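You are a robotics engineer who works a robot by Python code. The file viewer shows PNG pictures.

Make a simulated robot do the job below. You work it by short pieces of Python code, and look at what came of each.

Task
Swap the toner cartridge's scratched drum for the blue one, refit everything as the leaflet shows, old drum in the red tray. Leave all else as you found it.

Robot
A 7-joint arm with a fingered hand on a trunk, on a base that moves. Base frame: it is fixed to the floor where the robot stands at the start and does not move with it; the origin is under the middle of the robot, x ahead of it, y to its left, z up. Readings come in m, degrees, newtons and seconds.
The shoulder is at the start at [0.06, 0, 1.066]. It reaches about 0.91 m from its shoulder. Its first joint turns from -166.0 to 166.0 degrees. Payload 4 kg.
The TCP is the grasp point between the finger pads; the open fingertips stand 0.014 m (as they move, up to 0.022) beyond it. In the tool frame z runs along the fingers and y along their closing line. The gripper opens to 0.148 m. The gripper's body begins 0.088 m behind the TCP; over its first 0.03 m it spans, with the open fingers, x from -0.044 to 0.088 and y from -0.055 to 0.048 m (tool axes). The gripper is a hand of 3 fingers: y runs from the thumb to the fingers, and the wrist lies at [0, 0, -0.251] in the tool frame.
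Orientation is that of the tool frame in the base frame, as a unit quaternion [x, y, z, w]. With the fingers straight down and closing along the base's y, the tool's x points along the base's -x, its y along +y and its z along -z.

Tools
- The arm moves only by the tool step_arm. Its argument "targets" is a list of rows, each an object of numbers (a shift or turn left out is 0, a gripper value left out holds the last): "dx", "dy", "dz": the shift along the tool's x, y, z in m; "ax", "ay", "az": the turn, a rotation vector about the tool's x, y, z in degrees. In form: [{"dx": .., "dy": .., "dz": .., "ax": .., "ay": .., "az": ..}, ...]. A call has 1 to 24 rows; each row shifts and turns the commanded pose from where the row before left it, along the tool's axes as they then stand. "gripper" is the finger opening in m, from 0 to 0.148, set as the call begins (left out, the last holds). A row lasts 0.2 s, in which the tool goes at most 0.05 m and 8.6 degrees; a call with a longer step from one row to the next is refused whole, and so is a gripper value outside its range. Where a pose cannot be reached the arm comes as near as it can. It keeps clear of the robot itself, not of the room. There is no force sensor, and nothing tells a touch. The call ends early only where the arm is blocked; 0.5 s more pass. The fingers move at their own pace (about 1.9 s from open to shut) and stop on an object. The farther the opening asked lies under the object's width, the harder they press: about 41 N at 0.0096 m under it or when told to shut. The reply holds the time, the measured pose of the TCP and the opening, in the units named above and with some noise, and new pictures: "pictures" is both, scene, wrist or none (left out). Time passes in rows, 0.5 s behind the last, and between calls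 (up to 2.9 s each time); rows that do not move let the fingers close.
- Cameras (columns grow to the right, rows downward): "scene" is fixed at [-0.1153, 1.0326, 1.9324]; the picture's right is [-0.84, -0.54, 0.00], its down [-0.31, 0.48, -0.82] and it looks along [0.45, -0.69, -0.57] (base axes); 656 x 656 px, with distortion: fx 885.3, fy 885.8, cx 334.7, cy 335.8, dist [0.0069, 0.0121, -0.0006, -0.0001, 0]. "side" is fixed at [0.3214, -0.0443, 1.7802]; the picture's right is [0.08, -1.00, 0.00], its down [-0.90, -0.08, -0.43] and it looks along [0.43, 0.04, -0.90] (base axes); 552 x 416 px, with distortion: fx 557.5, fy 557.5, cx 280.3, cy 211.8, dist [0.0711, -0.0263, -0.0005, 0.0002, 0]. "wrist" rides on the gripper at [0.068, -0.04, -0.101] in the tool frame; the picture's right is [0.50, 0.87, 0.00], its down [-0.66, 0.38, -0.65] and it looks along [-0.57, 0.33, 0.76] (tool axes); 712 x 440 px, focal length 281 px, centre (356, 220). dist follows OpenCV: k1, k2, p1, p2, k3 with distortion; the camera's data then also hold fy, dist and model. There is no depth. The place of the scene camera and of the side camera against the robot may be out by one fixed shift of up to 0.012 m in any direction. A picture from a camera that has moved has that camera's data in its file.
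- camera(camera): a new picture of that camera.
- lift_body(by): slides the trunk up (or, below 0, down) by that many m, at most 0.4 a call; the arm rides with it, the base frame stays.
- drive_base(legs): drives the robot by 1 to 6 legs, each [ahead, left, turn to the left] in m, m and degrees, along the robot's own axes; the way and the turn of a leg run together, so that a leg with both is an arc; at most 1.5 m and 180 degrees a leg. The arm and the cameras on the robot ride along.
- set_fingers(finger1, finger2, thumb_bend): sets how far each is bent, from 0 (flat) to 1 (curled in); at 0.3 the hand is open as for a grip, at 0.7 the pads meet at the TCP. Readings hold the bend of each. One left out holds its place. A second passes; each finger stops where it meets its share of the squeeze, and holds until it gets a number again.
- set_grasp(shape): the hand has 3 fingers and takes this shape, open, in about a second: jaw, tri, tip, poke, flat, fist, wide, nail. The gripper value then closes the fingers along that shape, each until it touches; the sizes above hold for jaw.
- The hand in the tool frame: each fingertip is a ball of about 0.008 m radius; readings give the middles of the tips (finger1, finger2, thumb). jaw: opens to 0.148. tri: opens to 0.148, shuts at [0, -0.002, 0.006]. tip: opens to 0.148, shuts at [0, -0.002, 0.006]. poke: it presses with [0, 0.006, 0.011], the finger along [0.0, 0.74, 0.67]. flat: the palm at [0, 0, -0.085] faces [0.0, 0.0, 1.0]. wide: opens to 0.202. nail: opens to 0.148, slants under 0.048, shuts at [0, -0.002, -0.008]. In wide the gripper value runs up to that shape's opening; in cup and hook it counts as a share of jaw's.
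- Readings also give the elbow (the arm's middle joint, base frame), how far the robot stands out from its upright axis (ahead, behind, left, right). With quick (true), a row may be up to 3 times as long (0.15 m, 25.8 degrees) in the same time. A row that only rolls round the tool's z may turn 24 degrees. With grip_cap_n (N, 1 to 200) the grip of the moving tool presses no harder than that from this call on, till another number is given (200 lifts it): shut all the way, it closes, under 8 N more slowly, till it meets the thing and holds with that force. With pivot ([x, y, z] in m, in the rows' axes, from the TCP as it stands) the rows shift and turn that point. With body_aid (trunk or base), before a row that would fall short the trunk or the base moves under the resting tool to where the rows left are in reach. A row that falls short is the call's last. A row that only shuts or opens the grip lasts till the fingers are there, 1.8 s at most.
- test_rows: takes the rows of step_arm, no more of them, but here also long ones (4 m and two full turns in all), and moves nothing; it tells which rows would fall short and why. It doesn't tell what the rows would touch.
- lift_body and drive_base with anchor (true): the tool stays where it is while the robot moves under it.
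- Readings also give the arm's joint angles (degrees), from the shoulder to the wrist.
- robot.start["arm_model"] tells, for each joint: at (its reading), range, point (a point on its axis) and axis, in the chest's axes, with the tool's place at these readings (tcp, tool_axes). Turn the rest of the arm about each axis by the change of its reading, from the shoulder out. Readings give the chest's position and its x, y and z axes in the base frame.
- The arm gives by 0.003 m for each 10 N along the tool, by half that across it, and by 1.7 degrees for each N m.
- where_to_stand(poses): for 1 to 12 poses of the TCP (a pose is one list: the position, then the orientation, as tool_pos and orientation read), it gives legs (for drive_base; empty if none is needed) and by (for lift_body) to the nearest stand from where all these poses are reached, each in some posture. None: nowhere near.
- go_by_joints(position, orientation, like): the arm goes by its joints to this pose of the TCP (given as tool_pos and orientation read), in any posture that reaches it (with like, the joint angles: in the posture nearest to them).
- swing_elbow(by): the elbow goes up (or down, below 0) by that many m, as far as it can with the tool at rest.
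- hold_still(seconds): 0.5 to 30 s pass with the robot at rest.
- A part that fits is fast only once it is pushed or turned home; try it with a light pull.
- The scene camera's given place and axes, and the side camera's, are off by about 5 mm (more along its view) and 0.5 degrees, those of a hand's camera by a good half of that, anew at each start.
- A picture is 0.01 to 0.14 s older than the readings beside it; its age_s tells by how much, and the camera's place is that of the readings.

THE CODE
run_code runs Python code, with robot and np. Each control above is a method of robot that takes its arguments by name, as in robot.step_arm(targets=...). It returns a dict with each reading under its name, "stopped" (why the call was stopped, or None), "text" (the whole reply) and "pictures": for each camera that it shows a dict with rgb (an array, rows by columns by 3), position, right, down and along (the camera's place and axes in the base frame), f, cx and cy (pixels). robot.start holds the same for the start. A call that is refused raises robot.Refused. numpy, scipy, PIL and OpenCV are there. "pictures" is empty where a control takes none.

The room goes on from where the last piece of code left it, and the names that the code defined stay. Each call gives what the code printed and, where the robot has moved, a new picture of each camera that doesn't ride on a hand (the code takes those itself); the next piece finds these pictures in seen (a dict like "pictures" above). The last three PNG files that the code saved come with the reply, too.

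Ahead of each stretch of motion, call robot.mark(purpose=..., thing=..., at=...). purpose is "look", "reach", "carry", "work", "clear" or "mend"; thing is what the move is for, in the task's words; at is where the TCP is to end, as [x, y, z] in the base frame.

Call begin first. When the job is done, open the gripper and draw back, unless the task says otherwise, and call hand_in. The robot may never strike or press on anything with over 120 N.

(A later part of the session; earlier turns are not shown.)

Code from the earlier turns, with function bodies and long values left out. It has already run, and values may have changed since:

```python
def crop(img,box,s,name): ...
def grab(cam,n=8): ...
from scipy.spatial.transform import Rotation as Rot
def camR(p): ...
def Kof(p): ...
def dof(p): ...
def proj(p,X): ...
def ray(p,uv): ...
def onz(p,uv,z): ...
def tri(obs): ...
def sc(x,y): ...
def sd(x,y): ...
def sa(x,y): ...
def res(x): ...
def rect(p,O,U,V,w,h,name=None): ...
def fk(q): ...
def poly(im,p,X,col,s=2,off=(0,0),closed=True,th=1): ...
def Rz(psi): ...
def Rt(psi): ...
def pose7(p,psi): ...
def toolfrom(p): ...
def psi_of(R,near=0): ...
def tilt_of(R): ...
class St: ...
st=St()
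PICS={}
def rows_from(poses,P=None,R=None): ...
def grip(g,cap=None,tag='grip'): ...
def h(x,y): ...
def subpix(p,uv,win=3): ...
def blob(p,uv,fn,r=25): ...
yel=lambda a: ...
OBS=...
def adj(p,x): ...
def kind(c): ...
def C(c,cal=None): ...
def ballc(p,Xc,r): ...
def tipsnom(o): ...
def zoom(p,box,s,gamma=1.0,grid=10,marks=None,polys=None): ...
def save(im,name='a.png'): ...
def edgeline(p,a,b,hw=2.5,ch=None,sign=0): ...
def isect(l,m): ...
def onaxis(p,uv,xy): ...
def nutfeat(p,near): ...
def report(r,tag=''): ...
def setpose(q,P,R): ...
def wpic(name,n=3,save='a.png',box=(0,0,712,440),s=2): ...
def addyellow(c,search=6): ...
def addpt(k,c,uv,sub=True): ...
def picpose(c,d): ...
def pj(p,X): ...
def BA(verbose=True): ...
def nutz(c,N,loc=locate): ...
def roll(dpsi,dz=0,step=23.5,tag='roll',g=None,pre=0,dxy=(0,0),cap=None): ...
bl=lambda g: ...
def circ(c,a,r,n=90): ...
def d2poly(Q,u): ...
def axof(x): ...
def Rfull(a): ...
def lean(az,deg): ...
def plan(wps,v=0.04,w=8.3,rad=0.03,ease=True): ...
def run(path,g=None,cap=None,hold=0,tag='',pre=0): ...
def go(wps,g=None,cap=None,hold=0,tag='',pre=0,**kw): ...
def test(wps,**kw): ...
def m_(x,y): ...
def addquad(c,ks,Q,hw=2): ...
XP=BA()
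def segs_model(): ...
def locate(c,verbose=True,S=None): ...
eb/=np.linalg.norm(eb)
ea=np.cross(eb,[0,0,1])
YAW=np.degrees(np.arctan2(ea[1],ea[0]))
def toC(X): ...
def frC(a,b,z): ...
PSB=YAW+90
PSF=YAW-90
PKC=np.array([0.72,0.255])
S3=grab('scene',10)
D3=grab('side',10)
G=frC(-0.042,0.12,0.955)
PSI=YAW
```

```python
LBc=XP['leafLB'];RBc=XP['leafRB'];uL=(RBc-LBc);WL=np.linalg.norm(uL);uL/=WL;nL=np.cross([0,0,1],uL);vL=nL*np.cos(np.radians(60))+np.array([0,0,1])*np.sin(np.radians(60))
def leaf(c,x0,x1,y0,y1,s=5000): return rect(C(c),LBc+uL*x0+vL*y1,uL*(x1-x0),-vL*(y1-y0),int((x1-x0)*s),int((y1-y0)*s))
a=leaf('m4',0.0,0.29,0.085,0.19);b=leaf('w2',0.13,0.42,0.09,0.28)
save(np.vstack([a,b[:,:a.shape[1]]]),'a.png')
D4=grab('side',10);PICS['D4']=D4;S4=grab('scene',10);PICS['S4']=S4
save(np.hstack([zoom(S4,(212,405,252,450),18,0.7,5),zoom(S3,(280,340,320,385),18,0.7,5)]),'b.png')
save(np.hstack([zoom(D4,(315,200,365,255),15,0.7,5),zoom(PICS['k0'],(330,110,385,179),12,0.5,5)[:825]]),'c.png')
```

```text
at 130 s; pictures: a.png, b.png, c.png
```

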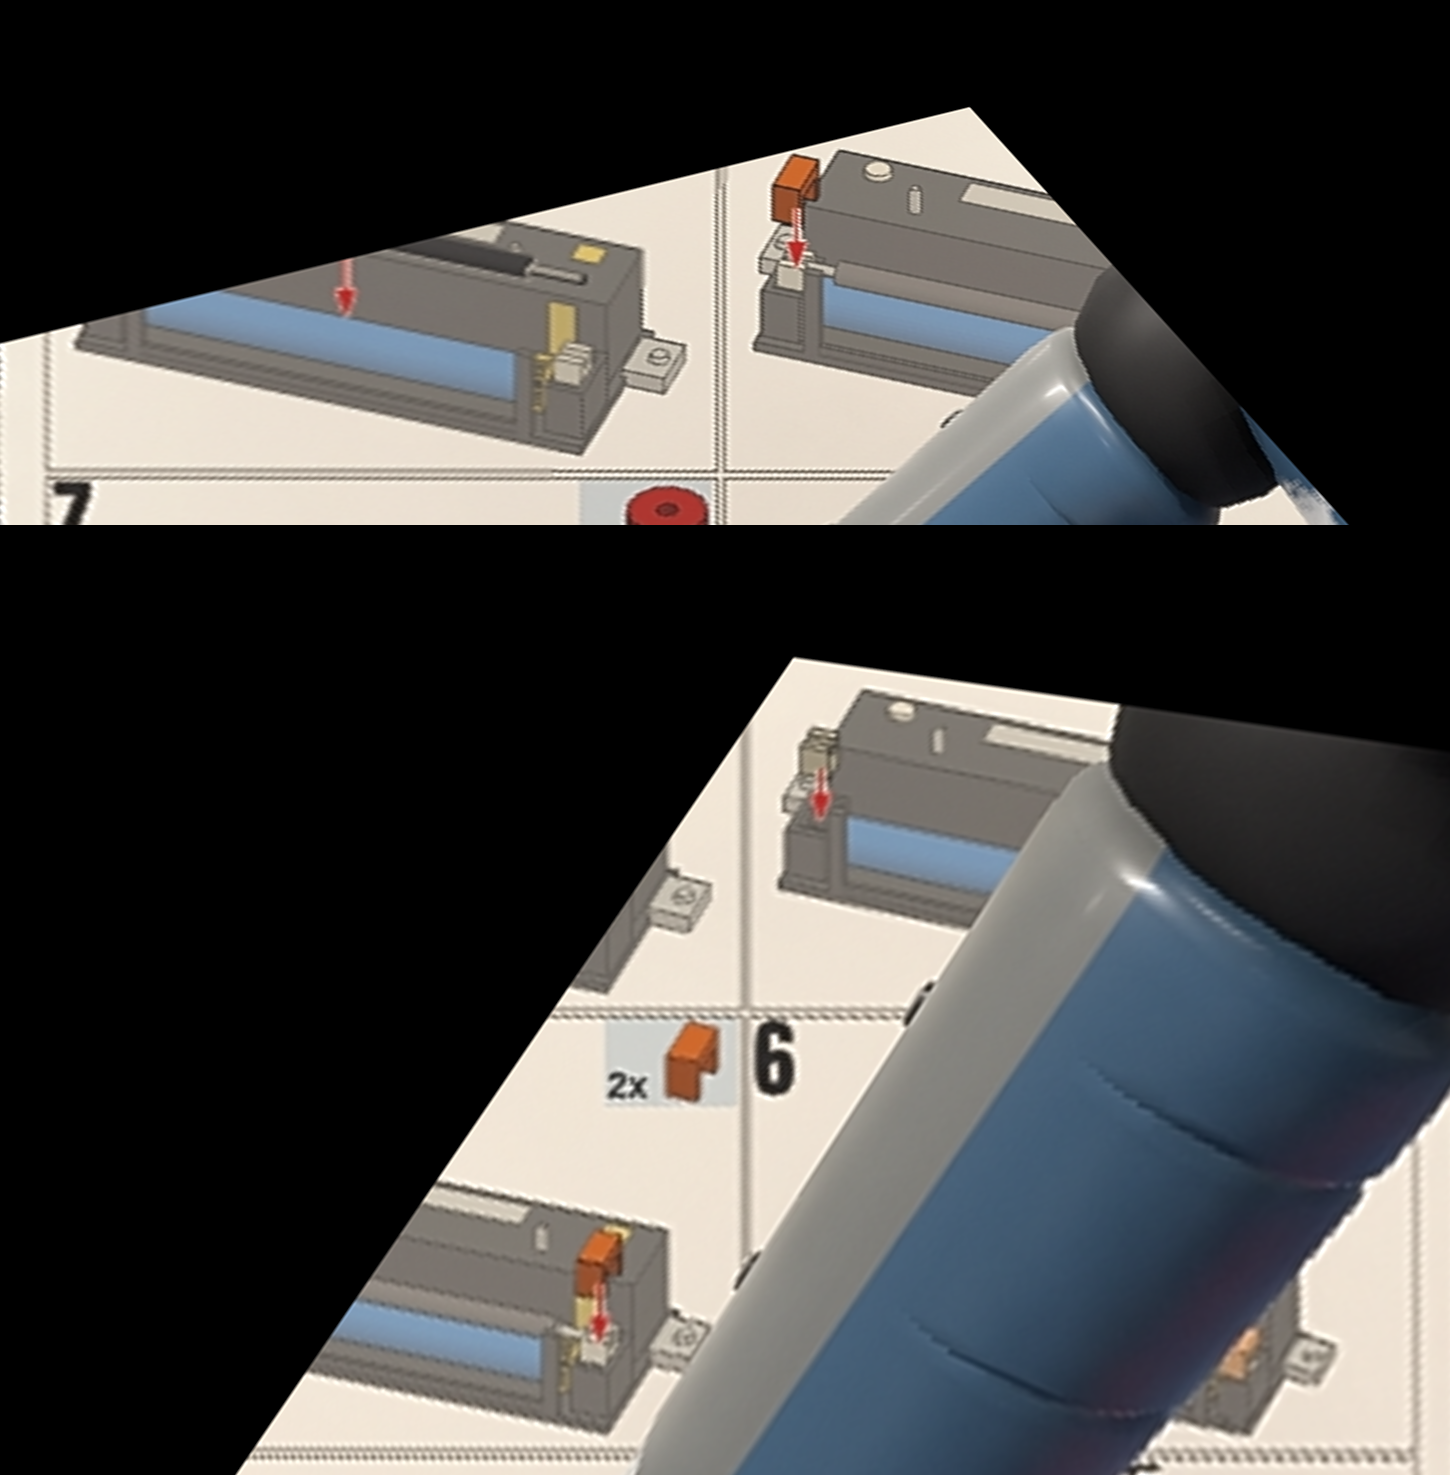

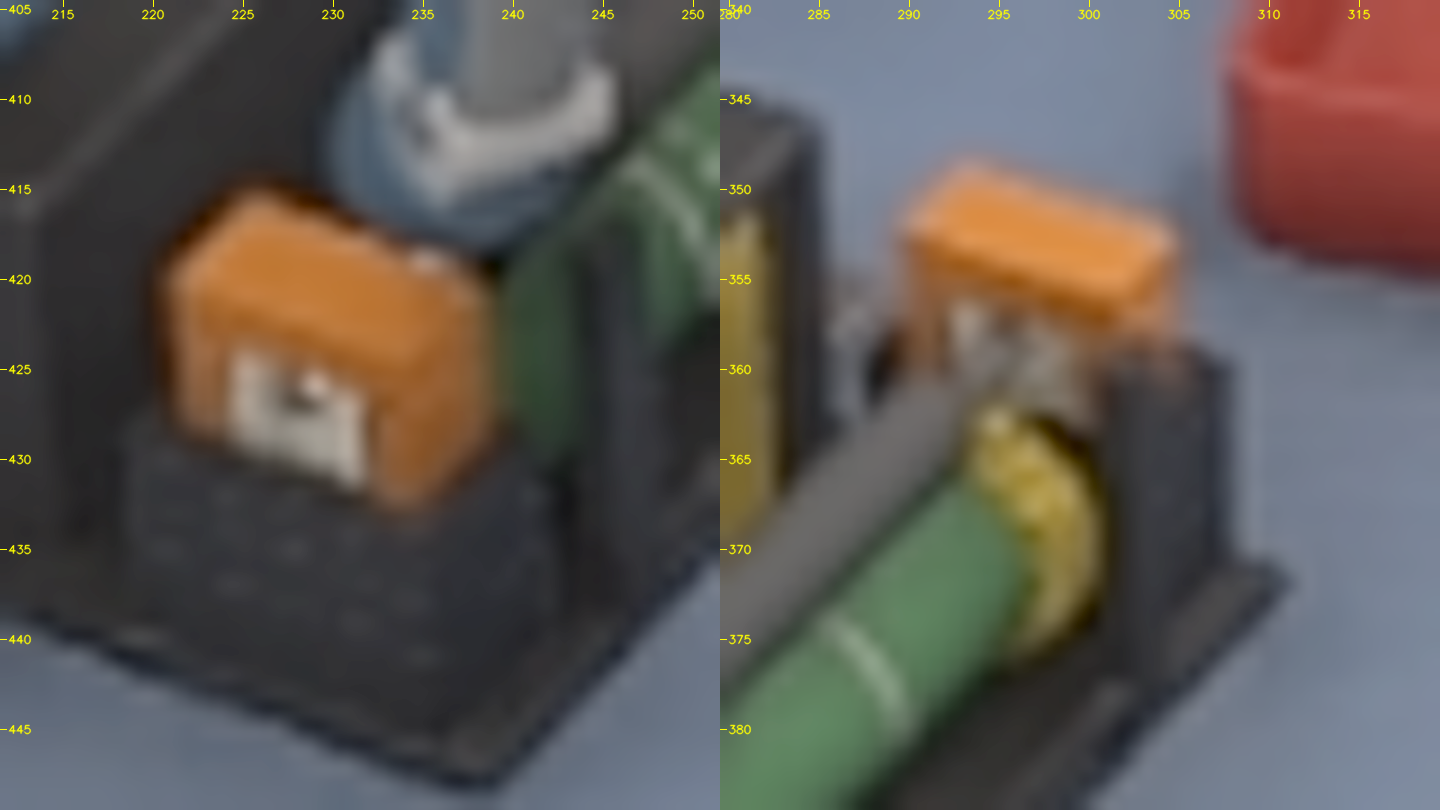

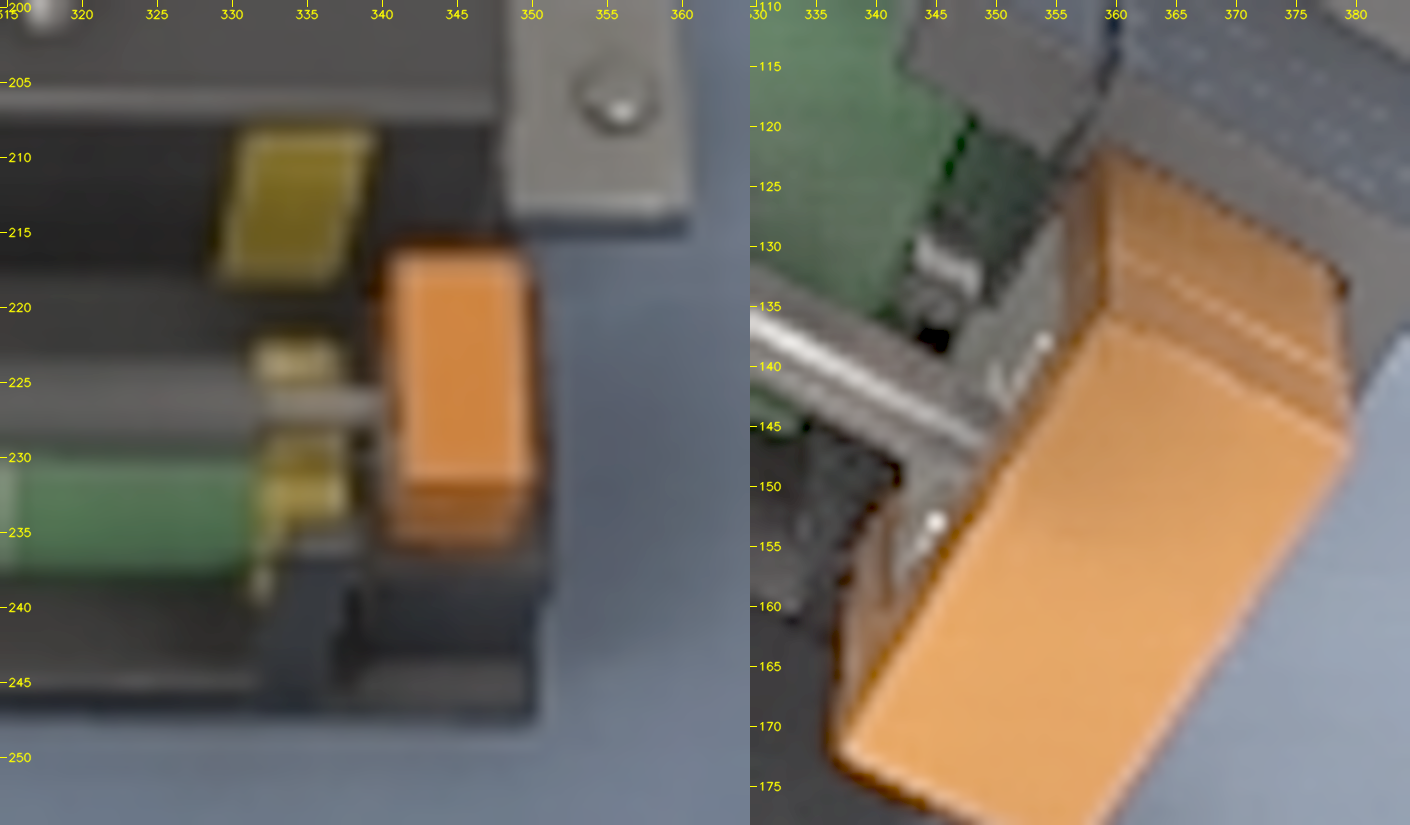

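```python
k0=C('k0')
def T_(nm,obs):
    X,e=tri([(C(c),u) for c,u in obs]);print(nm,toC(X),[tuple(a.tolist()) for a in e]);return X
T_('clipFin',[('k0',(359.5,136)),('S3',(238.7,420.3)),('D3',(210.5,230.5))])
T_('clipFout',[('k0',(379.5,146.5)),('S3',(234.2,424.5)),('D3',(201.5,230.5))])
T_('clipBin',[('k0',(337,172)),('S3',(225.7,415)),('D3',(211,215.3))])
T_('clipBout',[('k0',(356.5,182)),('S3',(220.8,420)),('D3',(201.8,215.3))])
T_('clipFout bottom',[('k0',(379,133)),('S3',(234.5,433.3))])
T_('wallFout',[('k0',(388.5,131)),('S3',(237,435.5))])
T_('hopFL',[('k0',(341,202)),('S3',(214,416)),('D3',(204.5,206))])
T_('baseFL',[('k0',(390.5,107.5)),('S3',(238.5,446.5)),('D3',(201,244.5))])
T_('screwL',[('k0',(351,201)),('c3',h(218,236))])
T_('studL',[('S3',(223.5,391.5)),('D3',(233.5,195.5))])
def onC(p,uv,axis,val):
    d=ray(p,uv);o=toC(p['position']);dc=np.array([d@ea,d@eb,d[2]]);return o+dc*(val-o[axis])/dc[axis]
for z in (0.906,0.908):
    print(z,[onC(k0,u,2,z) for u in [(359.5,136),(379.5,146.5),(337,172),(356.5,182)]])
```

```text
clipFin [-0.0576  0.1109  0.9078] [(-1.9, -2.1), (-0.2, -0.2), (-0.9, -0.1)]
clipFout [-0.0578  0.1249  0.9082] [(-0.4, -0.7), (0.0, -0.0), (-0.3, -0.1)]
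clipBin [-0.0304  0.111   0.9088] [(-1.6, -0.0), (0.0, 0.0), (-0.5, 0.2)]
clipBout [-0.0299  0.126   0.9079] [(-0.2, 0.2), (-0.0, 0.0), (-0.0, 0.1)]
clipFout bottom [-0.0577  0.1262  0.8888] [(0.1, -0.4), (-0.1, -0.1)]
wallFout [-0.0637  0.1297  0.8896] [(0.8, -3.1), (-1.0, -0.4)]
hopFL [-0.0129  0.1234  0.9092] [(-1.0, -1.5), (-0.3, -0.3), (-0.6, 0.1)]
baseFL [-0.0673  0.1302  0.8651] [(-0.6, 1.3), (-0.1, -0.2), (-0.0, 0.7)]
screwL [0.0103 0.1435 0.8705] [(-0.2, 0.5), (0.3, -1.1)]
studL [0.0002 0.072  0.924 ] [(-0.1, -0.1), (0.0, 0.1)]
0.906 [array([-0.0564,  0.1128,  0.906 ]), array([-0.0567,  0.126 ,  0.906 ]), array([-0.0293,  0.1125,  0.906 ]), array([-0.029 ,  0.1266,  0.906 ])]
0.908 [array([-0.0572,  0.1123,  0.908 ]), array([-0.0574,  0.1254,  0.908 ]), array([-0.0304,  0.1121,  0.908 ]), array([-0.0301,  0.126 ,  0.908 ])]
at 130 s; pictures: none, as the robot has not moved
```

```python
def intool(c,uv):
    p=C(c);return p['R'].T@(p['position']-p['P']),p['R'].T@ray(p,uv)
def thumbpt(c,uv,off):
    o,d=intool(c,uv);X=o+d*(off-o[0])/d[0];return np.array([-X[1],X[2]])
e1=np.array([.866,.5,0]);n1_=np.array([.5,-.866,0])
def f1pt(c,uv,off):
    o,d=intool(c,uv);X=o+d*(off-o@n1_)/(d@n1_);return np.array([X@e1,X[2]])
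for c,dip,pip,dip1,pip1 in [('w1',(317,258),(288,404),(1125,256),(1165,406)),('w2',(487,332),(303,404),(984,304),(1125,406)),('k0',(553,356),(378,410),(912,329),(1052,411)),('l0',(566,362),(393,411),(901,334),(1038,413)),('l9',(612,381),(449,419),(855,349),(986,423)),('n6',(656,401),(503,435),(795,385),(913,449))]:
    t=PICS[c]['tips'];print(c,'thumb tip',np.array([-t[2][1],t[2][2]]),'dip',thumbpt(c,h(*dip),0.008),'pip',thumbpt(c,h(*pip),0.010),'| f1 tip',np.array([t[0]@e1,t[0][2]]),'dip',f1pt(c,h(*dip1),0.008),'pip',f1pt(c,h(*pip1),0.010))
print(st.last['bend'],st.last['opening'])
```

```text
w1 thumb tip [0.0817 0.006 ] dip [ 0.0785 -0.0149] pip [ 0.0659 -0.0471] | f1 tip [0.0821 0.0059] dip [ 0.0781 -0.0142] pip [ 0.0659 -0.0475]
w2 thumb tip [0.0453 0.0062] dip [ 0.0516 -0.0146] pip [ 0.0647 -0.0463] | f1 tip [0.0446 0.0062] dip [ 0.0577 -0.0103] pip [ 0.0627 -0.0454]
k0 thumb tip [0.0307 0.0061] dip [ 0.04   -0.0131] pip [ 0.0576 -0.0429] | f1 tip [0.0298 0.0057] dip [ 0.0455 -0.0082] pip [ 0.0558 -0.0419]
l0 thumb tip [0.0282 0.0061] dip [ 0.0375 -0.0131] pip [ 0.0561 -0.0421] | f1 tip [0.0276 0.0054] dip [ 0.0434 -0.0082] pip [ 0.0543 -0.0414]
l9 thumb tip [0.0167 0.0043] dip [ 0.0284 -0.0127] pip [ 0.0496 -0.0398] | f1 tip [0.0188 0.006 ] dip [ 0.0347 -0.0064] pip [ 0.0481 -0.0397]
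n6 thumb tip [0.0058 0.0035] dip [ 0.0192 -0.0128] pip [ 0.0423 -0.0389] | f1 tip [0.0041 0.0042] dip [ 0.0216 -0.0091] pip [ 0.0378 -0.0393]
[0.58, 0.58, 0.58] 0.0447
at 130 s; pictures: none, as the robot has not moved
```

```python
def boxpolys(a0,a1,b0,b1,z0,z1,col,fr=None):
    fr=fr or frC
    top=[fr(a,b,z1) for a,b in ((a0,b0),(a1,b0),(a1,b1),(a0,b1))];bot=[fr(a,b,z0) for a,b in ((a0,b0),(a1,b0),(a1,b1),(a0,b1))]
    return [(np.array(top),col),(np.array(bot),col)]+[(np.array([t,b]),col) for t,b in zip(top,bot)]
def cylpolys(a,z,r,b0,b1,col,p):
    out=[(circ(frC(a,b,z),eb,r,40),col) for b in (b0,b1)]
    o=toC(p['position']);v=np.array([a-o[0],z-o[2]]);v/=np.linalg.norm(v);n=np.array([-v[1],v[0]])*r
    return out+[(np.array([frC(a+s*n[0],b,z+s*n[1]) for b in np.linspace(b0,b1,12)]+[frC(a+s*n[0],b0,z+s*n[1])]),col) for s in (1,-1)]
for z in (0.905,0.908,0.911): print(z,[onC(k0,u,2,z) for u in [(342,115),(346,108),(359.5,115),(355,123)]])
print('post foot',onC(k0,h(690,172),2,0.865),onC(k0,h(698,162),2,0.865),onC(k0,h(717,174),2,0.865))
print('hopper edge',onC(k0,(341,202),2,0.911),onC(k0,(312,189),2,0.911),onC(k0,h(0,97),2,0.911))
print('hopper foot',onC(k0,(334,160.5),2,0.865),onC(k0,(274,131),2,0.865))
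print('wall',onC(k0,(388.5,131),2,0.889),onC(k0,(360,115),2,0.889))
T_('postF',[('S4',(243.8,419.5)),('D4',(213,235))])
AC=-0.0438
def model(p,s=1):
    return boxpolys(-0.0573,-0.0303,s*0.112,s*0.126,0.889,0.908,(0,255,255))+boxpolys(-0.0637,-0.024,s*0.111,s*0.130,0.865,0.889,(255,0,255))+boxpolys(-0.0668,-0.0605,s*0.100,s*0.110,0.865,0.908,(255,255,0))+cylpolys(AC,0.899,0.006,0,s*0.095,(255,0,0),p)+cylpolys(AC,0.881,0.012,0,s*0.107,(0,255,0),p)
save(zoom(k0,(230,50,400,210),7,0.55,polys=model(k0)),'a.png')
save(np.hstack([zoom(C('S4'),(212,395,272,455),12,0.6,5,polys=model(C('S4'))),zoom(C('D4'),(305,195,365,255),12,0.6,5,polys=model(C('D4'),-1))]),'b.png')
```

```text
0.905 [array([-0.0616,  0.0989,  0.905 ]), array([-0.0659,  0.099 ,  0.905 ]), array([-0.0663,  0.107 ,  0.905 ]), array([-0.0613,  0.1071,  0.905 ])]
0.908 [array([-0.0627,  0.0984,  0.908 ]), array([-0.0669,  0.0985,  0.908 ]), array([-0.0673,  0.1065,  0.908 ]), array([-0.0623,  0.1065,  0.908 ])]
0.911 [array([-0.0637,  0.098 ,  0.911 ]), array([-0.0679,  0.0981,  0.911 ]), array([-0.0682,  0.1059,  0.911 ]), array([-0.0634,  0.106 ,  0.911 ])]
post foot [-0.065   0.0969  0.865 ] [-0.0689  0.0977  0.865 ] [-0.0688  0.1047  0.865 ]
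hopper edge [-0.0134  0.1239  0.911 ] [-0.0134  0.1034  0.911 ] [-0.0134 -0.05    0.911 ]
hopper foot [-0.0139  0.1153  0.865 ] [-0.0135  0.0678  0.865 ]
wall [-0.0616  0.1306  0.889 ] [-0.0613  0.1103  0.889 ]
postF [-0.0653  0.1048  0.9077] [(0.2, 0.1), (-0.1, -0.3)]
at 130 s; pictures: a.png, b.png
```

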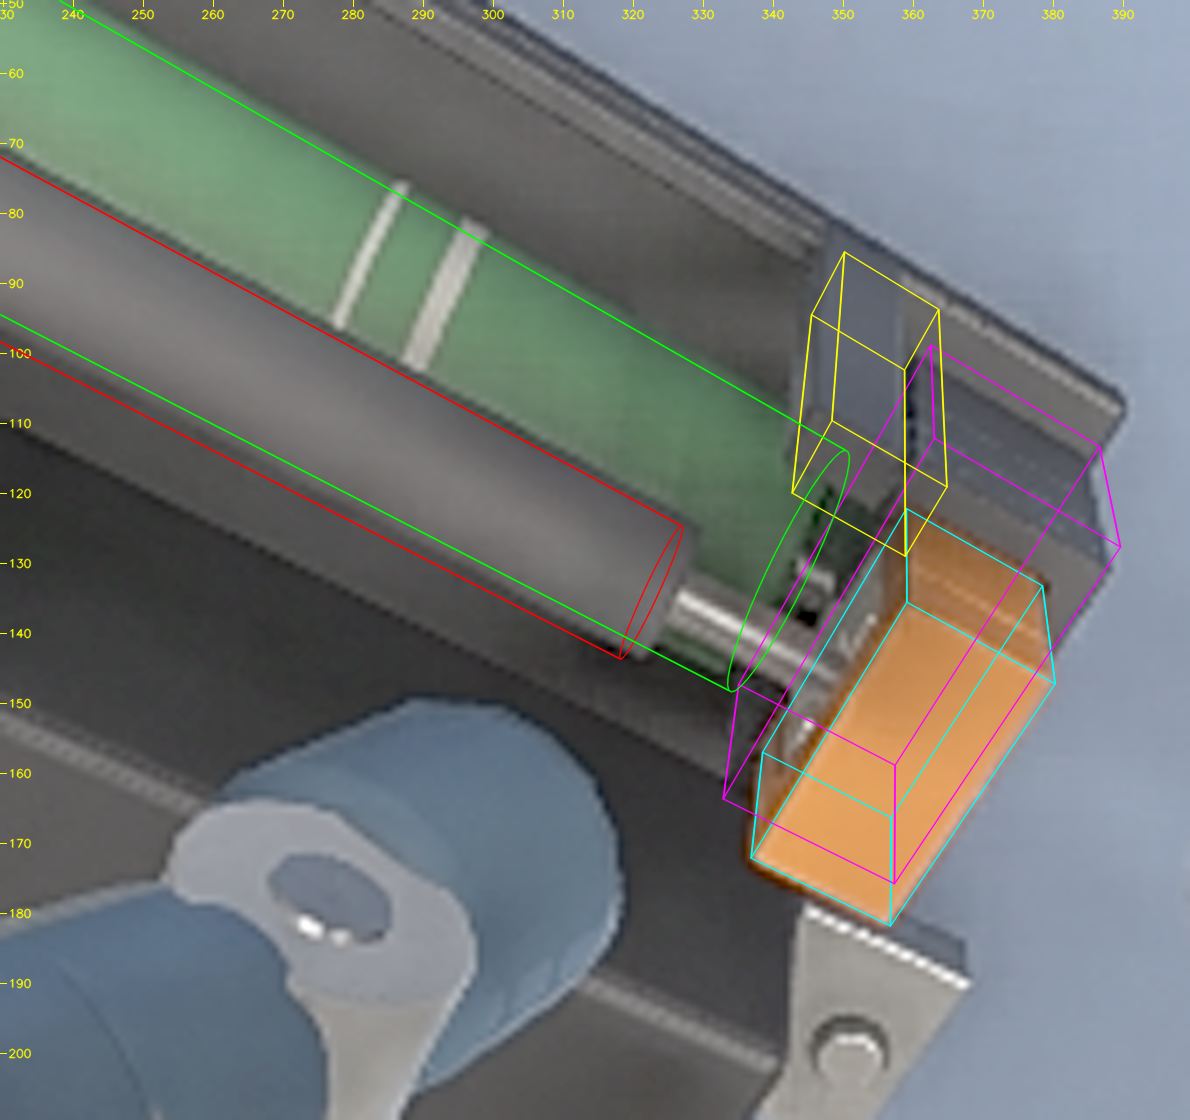

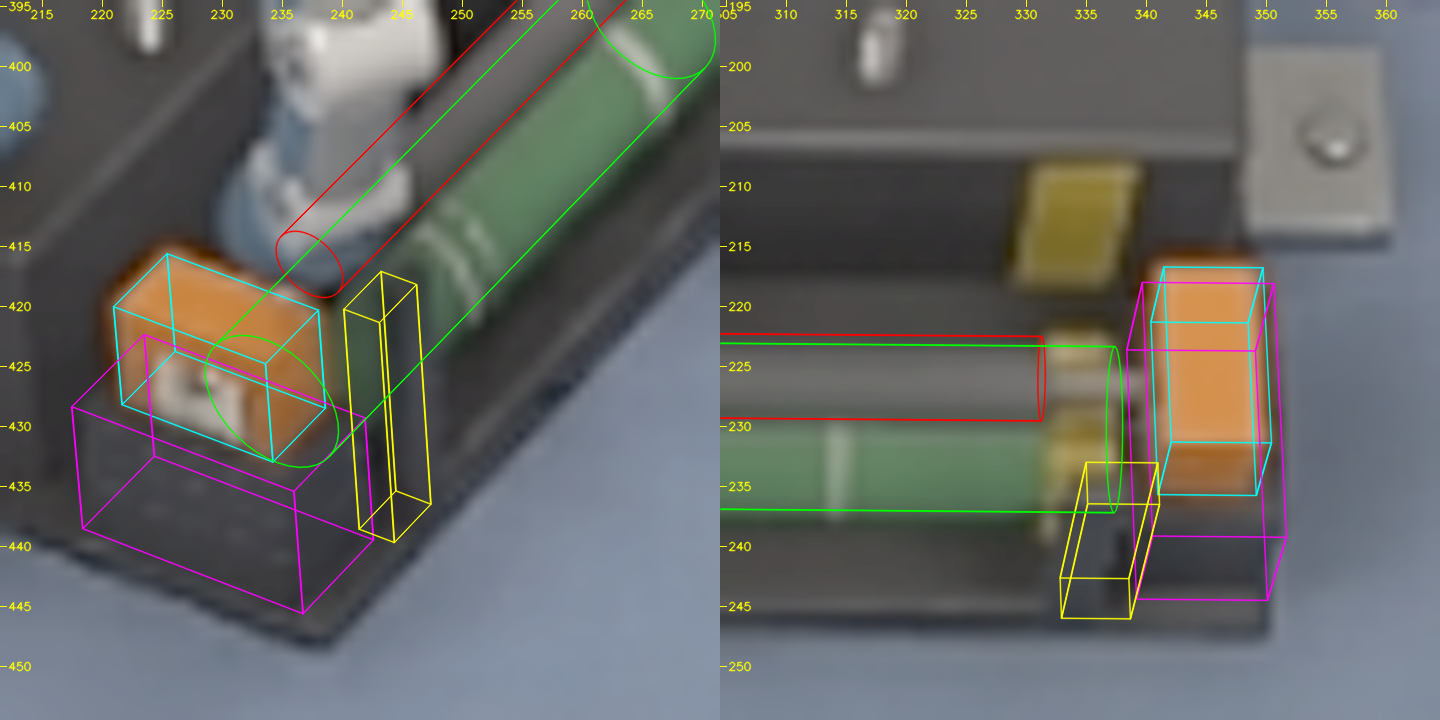

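```python
FD=[np.array([.866,.5,0]),np.array([-.866,.5,0]),np.array([0,-1.,0])]
def fingerpts(i,r):
    e=FD[i];z=np.array([0,0,1.])
    tip=e*r+z*0.007
    if i==2: dip=e*(r+np.interp(r,[.005,.017,.029,.045],[.0134,.0115,.0093,.0063]))-z*0.0128
    else: dip=e*(r+np.interp(r,[.004,.018,.029,.045],[.0175,.016,.0157,.013]))-z*np.interp(r,[.018,.029,.045],[.0065,.0082,.0103])
    pip=e*np.interp(r,[.005,.017,.03,.045],[.041,.049,.057,.064])-z*np.interp(r,[.005,.03,.045],[.039,.0425,.046])
    s=np.linspace(0,1,8)[:,None]
    return np.vstack([tip+(dip-tip)*s,dip+(pip-dip)*s[1:]]),np.r_[np.minimum(0.008+np.linspace(0,1,8)*0.003,0.0093),np.linspace(0.0093,0.011,7)]
def dbox(X,B):
    lo=np.array(B[0::2]);hi=np.array(B[1::2]);d=np.maximum(lo-X,X-hi);return np.linalg.norm(np.maximum(d,0),axis=-1)+np.minimum(d.max(-1),0)
def dcyl(X,a,z,r,b0,b1):
    d=np.stack([np.hypot(X[...,0]-a,X[...,2]-z)-r,np.maximum(b0-X[...,1],X[...,1]-b1)],-1);return np.linalg.norm(np.maximum(d,0),axis=-1)+np.minimum(d.max(-1),0)
def sb(s,b0,b1): return sorted((s*b0,s*b1))
def obstacles(s,roller=True,drum=True):
    o={'hop':lambda X:dbox(X,(-0.0134,0.034,-0.124,0.124,0.86,0.911)),'post':lambda X:dbox(X,(-0.0685,-0.0635,*sb(s,0.098,0.106),0.86,0.911)),'wall':lambda X:dbox(X,(-0.0616,-0.026,*sb(s,0.110,0.130),0.86,0.889)),'base':lambda X:dbox(X,(-0.068,0.04,-0.13,0.13,0.85,0.866))}
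    if drum: o['drum']=lambda X:np.minimum(dcyl(X,AC,0.881,0.012,-0.107,0.107),dcyl(X,AC,0.881,0.0145,-0.108,-0.097))
    if roller: o['roll']=lambda X:np.minimum(dcyl(X,AC,0.899,0.006,-0.096,0.096),dcyl(X,AC,0.899,0.0023,-0.125,0.125))
    return o
def RC(dpsi,ln): return Rot.from_rotvec([*lean(180,ln),0],degrees=True).as_matrix()@Rt(-90+dpsi)
def evalgrip(T,dpsi,ln,dist,obs,other=None,pre=0.005,ref=None):
    R=RC(dpsi,ln);rs=[];txt=''
    for i in range(3):
        rr=np.arange(0.045,0.003,-0.0001);X=T+(np.outer(rr,FD[i])+[0,0,0.007])@R.T;d=dist(X);k=np.argmax(d<0.0055);r=rr[k];rs.append(r)
        kk=np.argmax(d<0.008)
        cl={}
        for q in (r,r+pre):
            Pn,rad=fingerpts(i,q);Pn=T+Pn@R.T
            for nm,fn in obs.items(): cl[nm]=min(cl.get(nm,1),(fn(Pn)-rad).min())
        txt+='\n   f%d r %.1f (touch %.1f) ball %s '%(i,r*1e3,rr[kk]*1e3,((X[k]-ref)*1000).round(1))+' '.join('%s %.1f'%(a,b*1e3) for a,b in cl.items() if b<0.005)+(' other %.1f'%(other(X[k])*1e3-8) if other else '')
    print('T',((T-ref)*1000).round(1),'dpsi',dpsi,'lean',ln,txt);return rs
clipL=lambda X:dbox(X,(-0.0573,-0.0303,0.112,0.126,0.889,0.908));blockL=lambda X:dbox(X,(AC-0.0085,AC+0.0085,0.113,0.125,0.883,0.903))
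ref=np.array([AC,0.119,0.908])
for x,y,z,dp,ln in [(5.5,0,1.5,0,0),(6.5,2,1.5,-5,0),(7,1,1,-3,6),(7,0,0.5,0,10),(8,1.5,1,-4,8)]:
    evalgrip(ref+np.array([x,y,z])*1e-3,dp,ln,clipL,obstacles(1),blockL,ref=ref)
```

```text
T [5.5 0.  1.5] dpsi 0 lean 0 
   f0 r 14.4 (touch 17.2) ball [12.7 12.5 -5.5] roll 4.7 other -0.3
   f1 r 14.4 (touch 17.2) ball [ 12.7 -12.5  -5.5] hop -0.4 drum 5.0 roll 2.9 other -0.3
   f2 r 24.5 (touch 27.0) ball [-19.    0.   -5.5] post 3.7 other 2.5
T [6.5 2.  1.5] dpsi -5 lean 0 
   f0 r 12.8 (touch 15.5) ball [13.8 12.5 -5.5]  other 0.4
   f1 r 15.9 (touch 18.7) ball [ 13.2 -12.4  -5.5] hop 0.6 roll 3.4 other -0.0
   f2 r 25.5 (touch 28.1) ball [-18.9   4.2  -5.5]  other 2.4
T [7. 1. 1.] dpsi -3 lean 6 
   f0 r 13.4 (touch 16.0) ball [15.  12.2 -5.2]  other 1.0
   f1 r 15.0 (touch 17.6) ball [ 14.5 -12.4  -5.2] hop 0.5 roll 4.7 other 0.7
   f2 r 26.9 (touch 29.4) ball [-19.    2.4  -8.8] wall 2.3 other 2.5
T [7.  0.  0.5] dpsi 0 lean 10 
   f0 r 14.1 (touch 16.6) ball [15.2 12.2 -5.2]  other 1.1
   f1 r 14.1 (touch 16.6) ball [ 15.2 -12.2  -5.2] hop 0.0 other 1.1
   f2 r 27.6 (touch 30.1) ball [-19.    0.  -11.2] post 3.7 wall -0.1 other 2.5
T [8.  1.5 1. ] dpsi -4 lean 8 
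   f0 r 12.5 (touch 15.1) ball [15.9 11.9 -5. ]  other 1.4
   f1 r 15.1 (touch 17.6) ball [ 15.5 -12.1  -5. ] hop 0.2 other 1.3
   f2 r 28.3 (touch 30.8) ball [-19.    3.5  -9.9] wall 1.2 other 2.5
at 130 s; pictures: none, as the robot has not moved
```

```python
def bend(r): return float(0.3+(0.082-r)/0.185)
def fing(rs,tag='fingers'):
    r=robot.set_fingers(finger1=bend(rs[0]),finger2=bend(rs[1]),thumb_bend=bend(rs[2]));p=report(r,tag)
    t=np.array(r['fingertips']);print('   bend',r['bend'],'r',np.array([t[i]@FD[i] for i in range(3)])*1000,'asked',np.array(rs)*1000);return r
TKL=ref+np.array([6.3,1.6,1.7])*1e-3
RKL=np.array(evalgrip(TKL,-4,0,clipL,obstacles(1),blockL,ref=ref))
ERR=np.array([-0.0008,-0.0008,0.0013])
G=frC(*TKL);PK=PSF-4
robot.mark(purpose="reach",thing="left orange clip",at=list(map(float,G)))
fing(RKL+0.0052)
go([(G-ERR+[0,0,0.022],PK)],cap=12)
_=wpic('k1');locate('k1');print(toC(PICS['k1']['P'])-TKL)
save(zoom(C('k1'),(290,120,430,250),9,0.7,polys=model(C('k1'))[:6]),'b.png')
```

```text
T [6.3 1.6 1.7] dpsi -4 lean 0 
   f0 r 13.1 (touch 15.9) ball [13.6 12.5 -5.3]  other 0.2
   f1 r 15.6 (touch 18.4) ball [ 13.1 -12.4  -5.3] hop 0.5 roll 3.3 other -0.1
   f2 r 25.3 (touch 27.8) ball [-18.9   3.4  -5.3]  other 2.4
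fingers t 130.7 stop None P [0.6911 0.1203 0.9563] psi 4.59 tilt [-0.01  0.08] err mm [-0.7 -1.1  1.3] fk err [-0.4 -1.2  1. ] open 0.0297
   J [-2.9, 29.3, 51.9, 105.5, -26.9, 58.4, -28.6] tips [[0.0166, 0.0102, 0.0056], [-0.0181, 0.0113, 0.0063], [-0.0001, -0.0325, 0.0059]] chest z 1.0651
   bend [0.64, 0.63, 0.57] r [19.4756 21.3246 32.5   ] asked [18.3 20.8 30.5]
 (13 rows) t 133.7 stop None P [0.6968 0.1225 0.9334] psi -89.20 tilt [-0.35  0.05] err mm [-0.3 -0.7  3. ] fk err [-0.8 -0.   1.1] open 0.0289
   J [-20.7, 26.1, 27.8, 105.5, -14.6, 52.3, 54.5] tips [[0.0159, 0.0093, 0.0054], [-0.0181, 0.0113, 0.0063], [-0.0001, -0.0325, 0.0059]] chest z 1.0651
  located k1 [0.6966 0.122  0.9321] [-0.2 -0.5 -1.3] n 108 med res 0.12 cmd err [-0.5 -1.2  1.7]
[ 0.0003 -0.0004  0.0224]
at 134 s; pictures: scene, side, a.png, b.png
```

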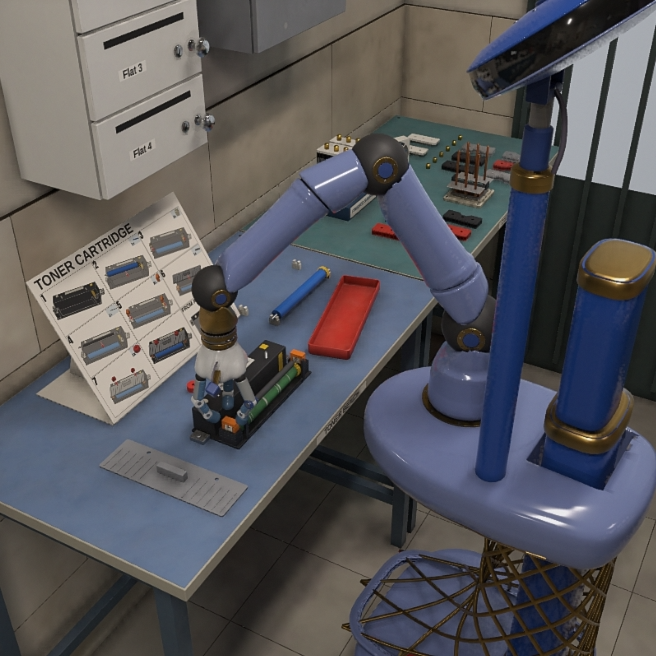

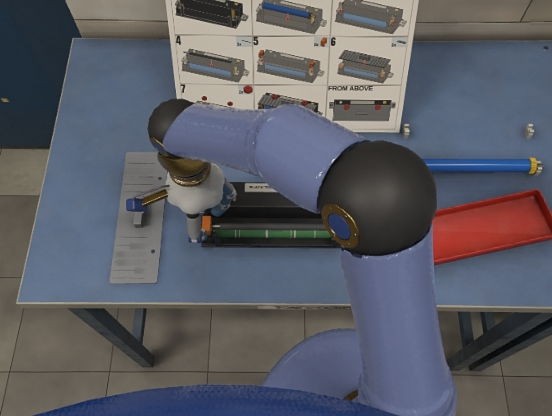

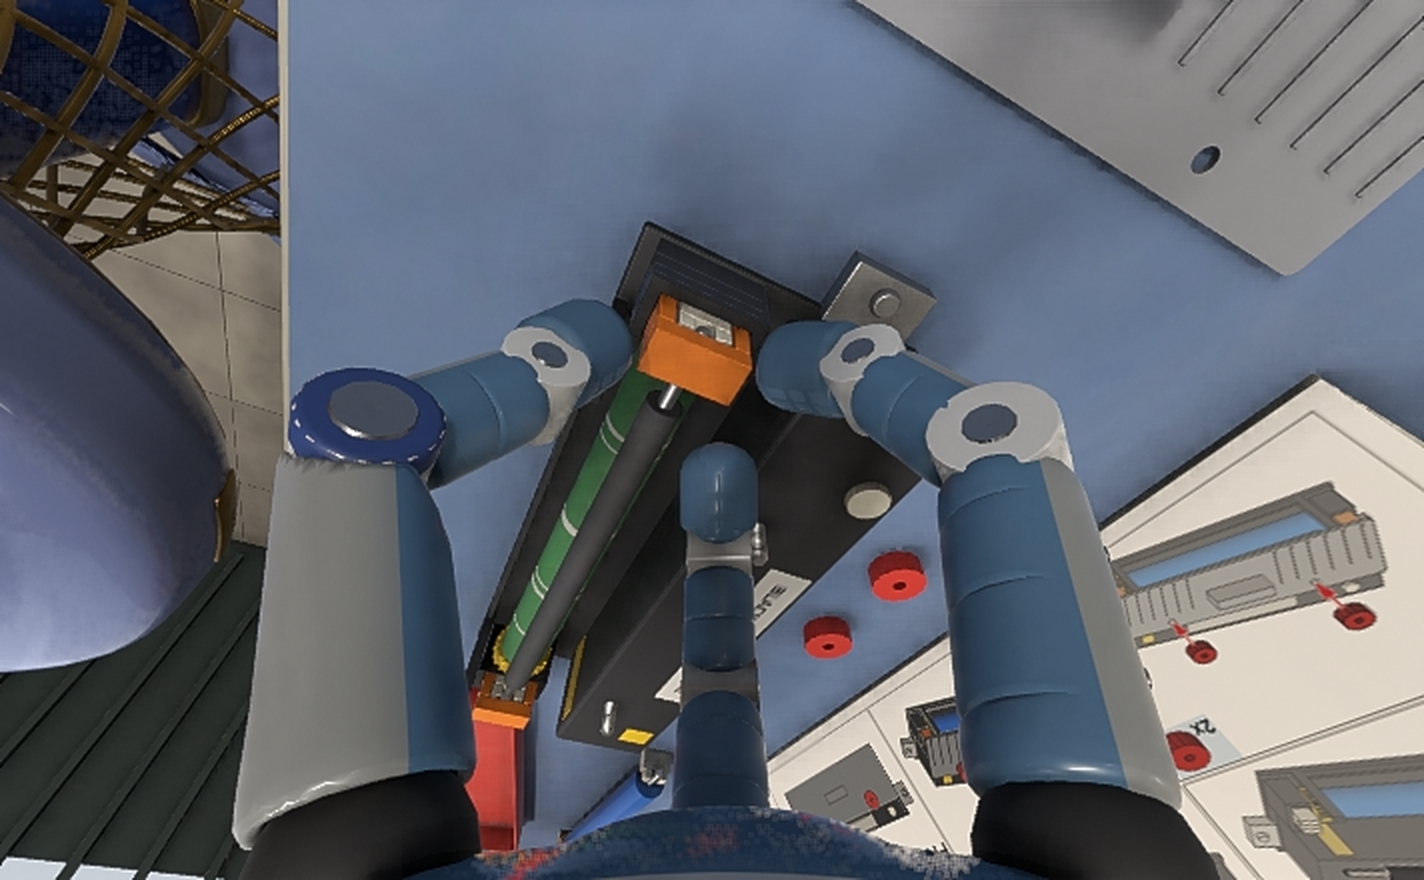

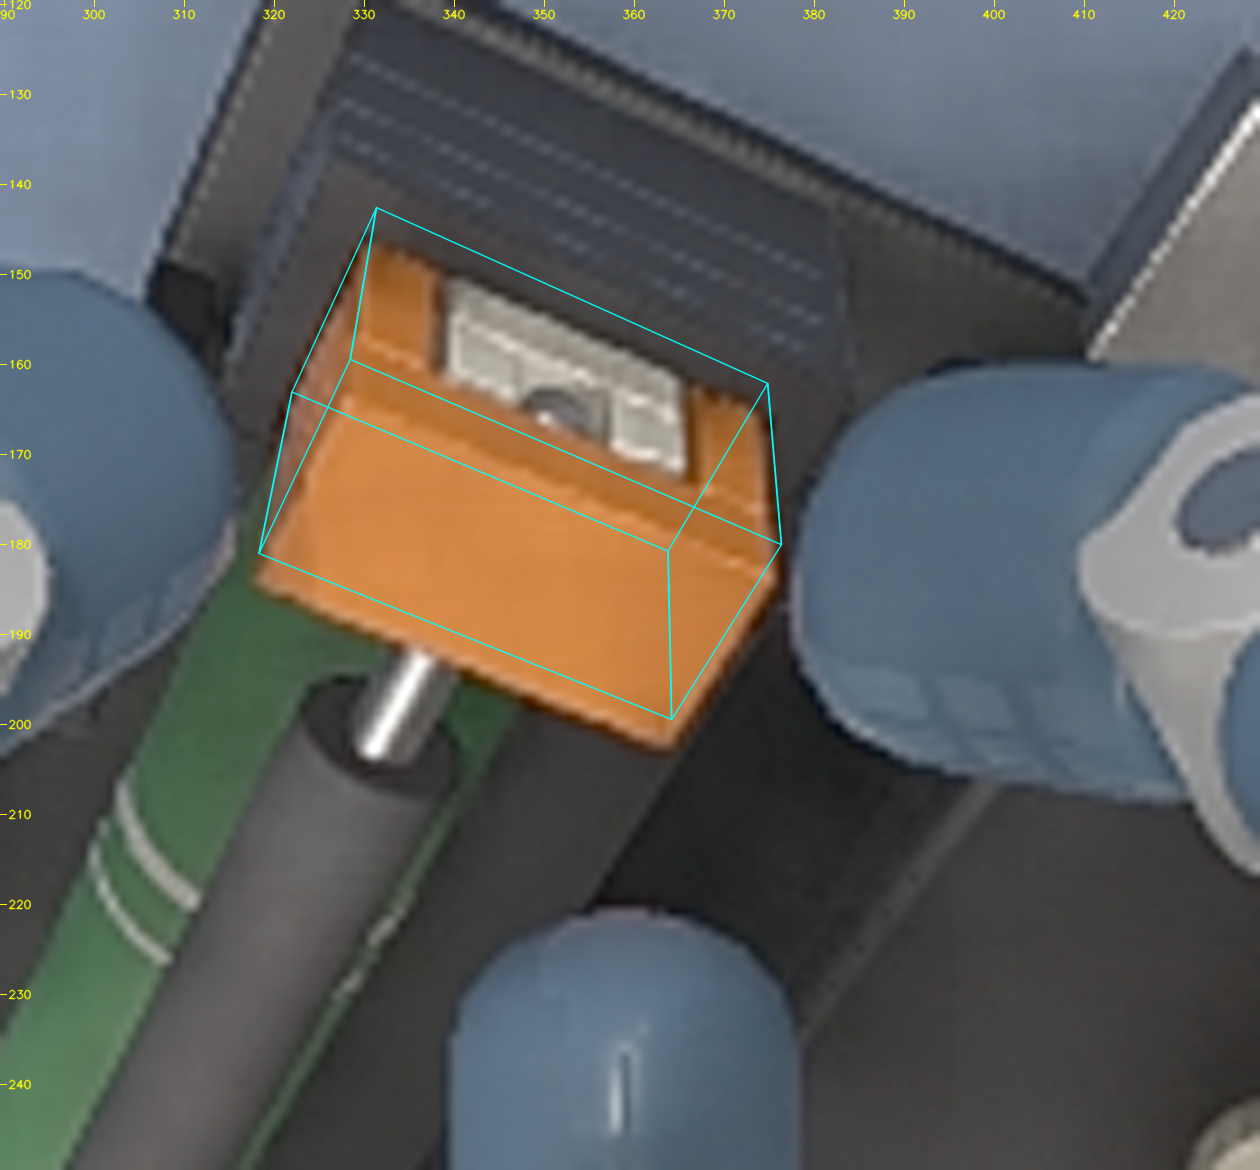

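```python
def ap(k,d,sub=False):
    for c,u in d.items(): addpt(k,c,u,sub)
ap('kLFo',{'k0':(379.5,146.5),'k1':(327.5,163.5)});ap('kLBo',{'k0':(356.7,181.8),'k1':(376,184)});ap('kLBi',{'k0':(336.7,172.3),'k1':(364,203)});ap('kLFi',{'k0':(359.5,136),'k1':(317.7,184.5)})
ap('kLFob',{'k0':(379,133),'k1':(330.5,146)})
ap('screwL',{'k0':(351,201),'k1':h(887,305),'c3':h(216,237)})
ap('baseFL',{'k0':(390.5,107.3),'k1':h(647,223)})
ap('lugLFo',{'k0':(367.8,190.3),'k1':h(860,260),'c3':h(272,189)});ap('lugLBo',{'k0':(350,214),'k1':h(936,301),'c3':h(267,307),'l8':m_(175,220) if False else h(0,0)});del OBS['lugLBo']['l8']
ap('white',{'k0':h(572,455),'k1':h(869,502)})
ap('labB',{'k0':h(12,258)},True);ap('labF',{'k0':h(2,202)});ap('labLB',{'k1':h(812,581)},True)
ap('studL',{'k1':h(759,560)});del OBS['studL']['k1']
ap('studR',{'k1':h(608,733)});del OBS['studR']['k1']
ap('yc',{'k1':blob(PICS['k1'],h(636,736),yel,11)})
ap('leafLB',{'k0':h(637,603),'k1':h(1318,374)},True)
ap('nutPL',{'k0':h(202,395),'k1':h(899,586)});ap('nutPR',{'k1':h(828,646),'m7':PICS['m7']['nut'],'l9':h(904,164),'c0':h(201,144),'c2':h(260,125)})
ap('labB',{'c0':h(583,0)});del OBS['labB']['c0'];ap('labF',{'c0':h(637,39)},True);ap('leafLB',{'c0':h(34,443),'c2':h(88,406)},True);ap('studL',{'c0':h(498,534)});ap('labLB',{'c2':h(447,376)},True)
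XP=BA(False)
for k in ['kLFo','kLBo','kLBi','kLFi','kLFob','screwL','baseFL','lugLFo','lugLBo','white','labB','labF','labLB','labLF','yc','leafLB','nutPL','nutPR','studL','studR']:
    print(k,toC(XP[k]),{c:tuple((proj(C(c),XP[k])[0]-u).round(1).tolist()) for c,u in OBS[k].items()})
for c in ('k0','k1','c3'): print(c,(PICS[c]['P']-PICS[c]['P0'])*1000,(PICS[c]['P']-PICS[c]['cmd'][:3])*1000)
```

```text
w [-0.66 -2.75 -1.72] [ 0.    0.3  -0.23] +- [0.3  0.72 0.89] [0.08 0.07 0.07]
S [ 3.82 10.81 -3.39] [-0.3  -0.05  0.28] +- [6.89 8.5  6.42] [0.27 0.22 0.26]
D [-3.76  7.57  7.57] [0.26 0.13 0.18] +- [5.78 6.17 3.28] [0.35 0.32 0.15]
kLFo [-0.0568  0.125   0.9094] {'k0': (0.1, -0.1), 'k1': (0.1, 0.1)}
kLBo [-0.0297  0.1253  0.9099] {'k0': (-0.2, 0.3), 'k1': (-0.2, -0.2)}
kLBi [-0.0297  0.1114  0.9098] {'k0': (-0.2, 0.2), 'k1': (-0.2, -0.2)}
kLFi [-0.057   0.1118  0.9103] {'k0': (0.1, -0.1), 'k1': (0.1, 0.1)}
kLFob [-0.0571  0.1257  0.8912] {'k0': (-0.1, 0.1), 'k1': (-0.1, -0.1)}
screwL [0.0107 0.1432 0.8709] {'S': (-0.3, -0.5), 'D': (-0.2, -0.0), 'k0': (0.0, -0.4), 'k1': (-0.7, 0.1), 'c3': (0.1, 0.3)}
baseFL [-0.0666  0.1309  0.8626] {'S': (-0.7, 0.3), 'D': (-0.2, -0.4), 'k0': (-0.1, -0.0), 'k1': (-0.3, 0.0)}
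lugLFo [-0.0037  0.1511  0.8683] {'k0': (0.2, 0.0), 'k1': (0.7, 0.4), 'c3': (0.1, -0.4)}
lugLBo [0.0262 0.1506 0.8671] {'k0': (-0.1, -0.5), 'k1': (0.1, -0.5), 'c3': (-0.3, 0.2)}
white [0.0251 0.0998 0.9132] {'w4': (-0.1, 0.3), 'S': (0.2, 0.4), 'D': (0.1, 0.2), 'n6': (0.1, 0.1), 'm3': (-0.3, -0.0), 'l0': (0.3, -0.8), 'm1': (0.1, 0.9), 'k0': (0.1, 0.2), 'k1': (-0.2, -0.2)}
labB [ 0.0328 -0.0554  0.9115] {'w2': (-0.4, -0.3), 'w3': (-0.1, 0.2), 'w4': (0.5, 0.5), 'n1': (0.5, 0.4), 'm4': (-0.0, -0.0), 'n6': (-0.2, 0.0), 'l0': (0.1, -0.0), 'm1': (-0.9, -0.6), 'm2': (0.3, 0.2), 'k0': (0.7, 0.3)}
labF [ 0.0158 -0.0553  0.9114] {'w2': (-0.1, -0.4), 'w3': (-0.0, -0.0), 'w4': (0.1, 0.0), 'n1': (0.5, 0.1), 'm4': (-0.2, -0.2), 'n6': (-0.3, -0.1), 'l0': (-0.3, -0.1), 'm1': (-0.2, -0.4), 'k0': (-1.3, -0.2), 'c0': (-0.6, 0.2)}
labLB [0.0333 0.0542 0.9114] {'n6': (-0.1, -0.3), 'm3': (0.1, 0.6), 'l0': (0.1, -0.3), 'm1': (0.5, 0.1), 'm2': (0.1, -0.0), 'k1': (-0.6, -0.2), 'c2': (-0.6, 0.2)}
labLF [0.0161 0.0544 0.9114] {'n6': (-0.1, -0.2), 'm3': (0.0, -0.1), 'l0': (-0.2, 0.1), 'm1': (0.2, 0.0), 'm2': (0.0, -0.5)}
yc [ 0.0241 -0.1019  0.9116] {'w1': (0.2, -0.6), 'w2': (0.2, 0.2), 'w3': (0.1, 0.1), 'w4': (0.0, 0.0), 'w0': (0.4, 0.4), 'S': (0.4, 0.2), 'D': (-0.1, 0.3), 'k1': (0.3, -0.0)}
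leafLB [0.1715 0.1869 0.8635] {'n2': (-0.8, 0.1), 'S': (0.5, 0.0), 'D': (0.6, 0.1), 'm4': (-1.0, 0.4), 'k0': (0.9, 1.2), 'k1': (0.2, 0.4), 'c0': (1.2, -0.1), 'c2': (0.0, 0.6)}
nutPL [ 0.2606 -0.1176  0.7405] {'k0': (0.2, -2.2), 'k1': (0.7, 2.5)}
nutPR [ 0.0977 -0.0131  0.8862] {'k1': (7.0, -0.4), 'm7': (-1.6, 0.3), 'l9': (0.2, 30.0), 'c0': (-0.1, -69.4), 'c2': (5.4, -61.3)}
studL [0.001  0.0713 0.9257] {'n6': (0.1, -0.6), 'm3': (0.1, -0.4), 'n2': (-0.7, -0.4), 'l0': (-0.3, 0.1), 'm1': (0.1, -0.4), 'c0': (0.4, 0.5)}
studR [ 0.0003 -0.0722  0.9255] {'w2': (0.2, 0.4), 'w3': (0.3, -0.1), 'w4': (0.1, 0.2), 'l0': (0.1, 0.4), 'm2': (-0.3, -0.1), 'm1': (0.3, 0.6)}
k0 [-0.021  -0.061   0.2456] [-0.5969 -0.6579  1.6678]
k1 [-0.4045  0.3981 -0.2972] [-0.6748 -0.2981  2.6901]
c3 [0.1321 0.0081 0.1741] [-0.8279 -0.9805  1.0379]
at 134 s; pictures: none, as the robot has not moved
```

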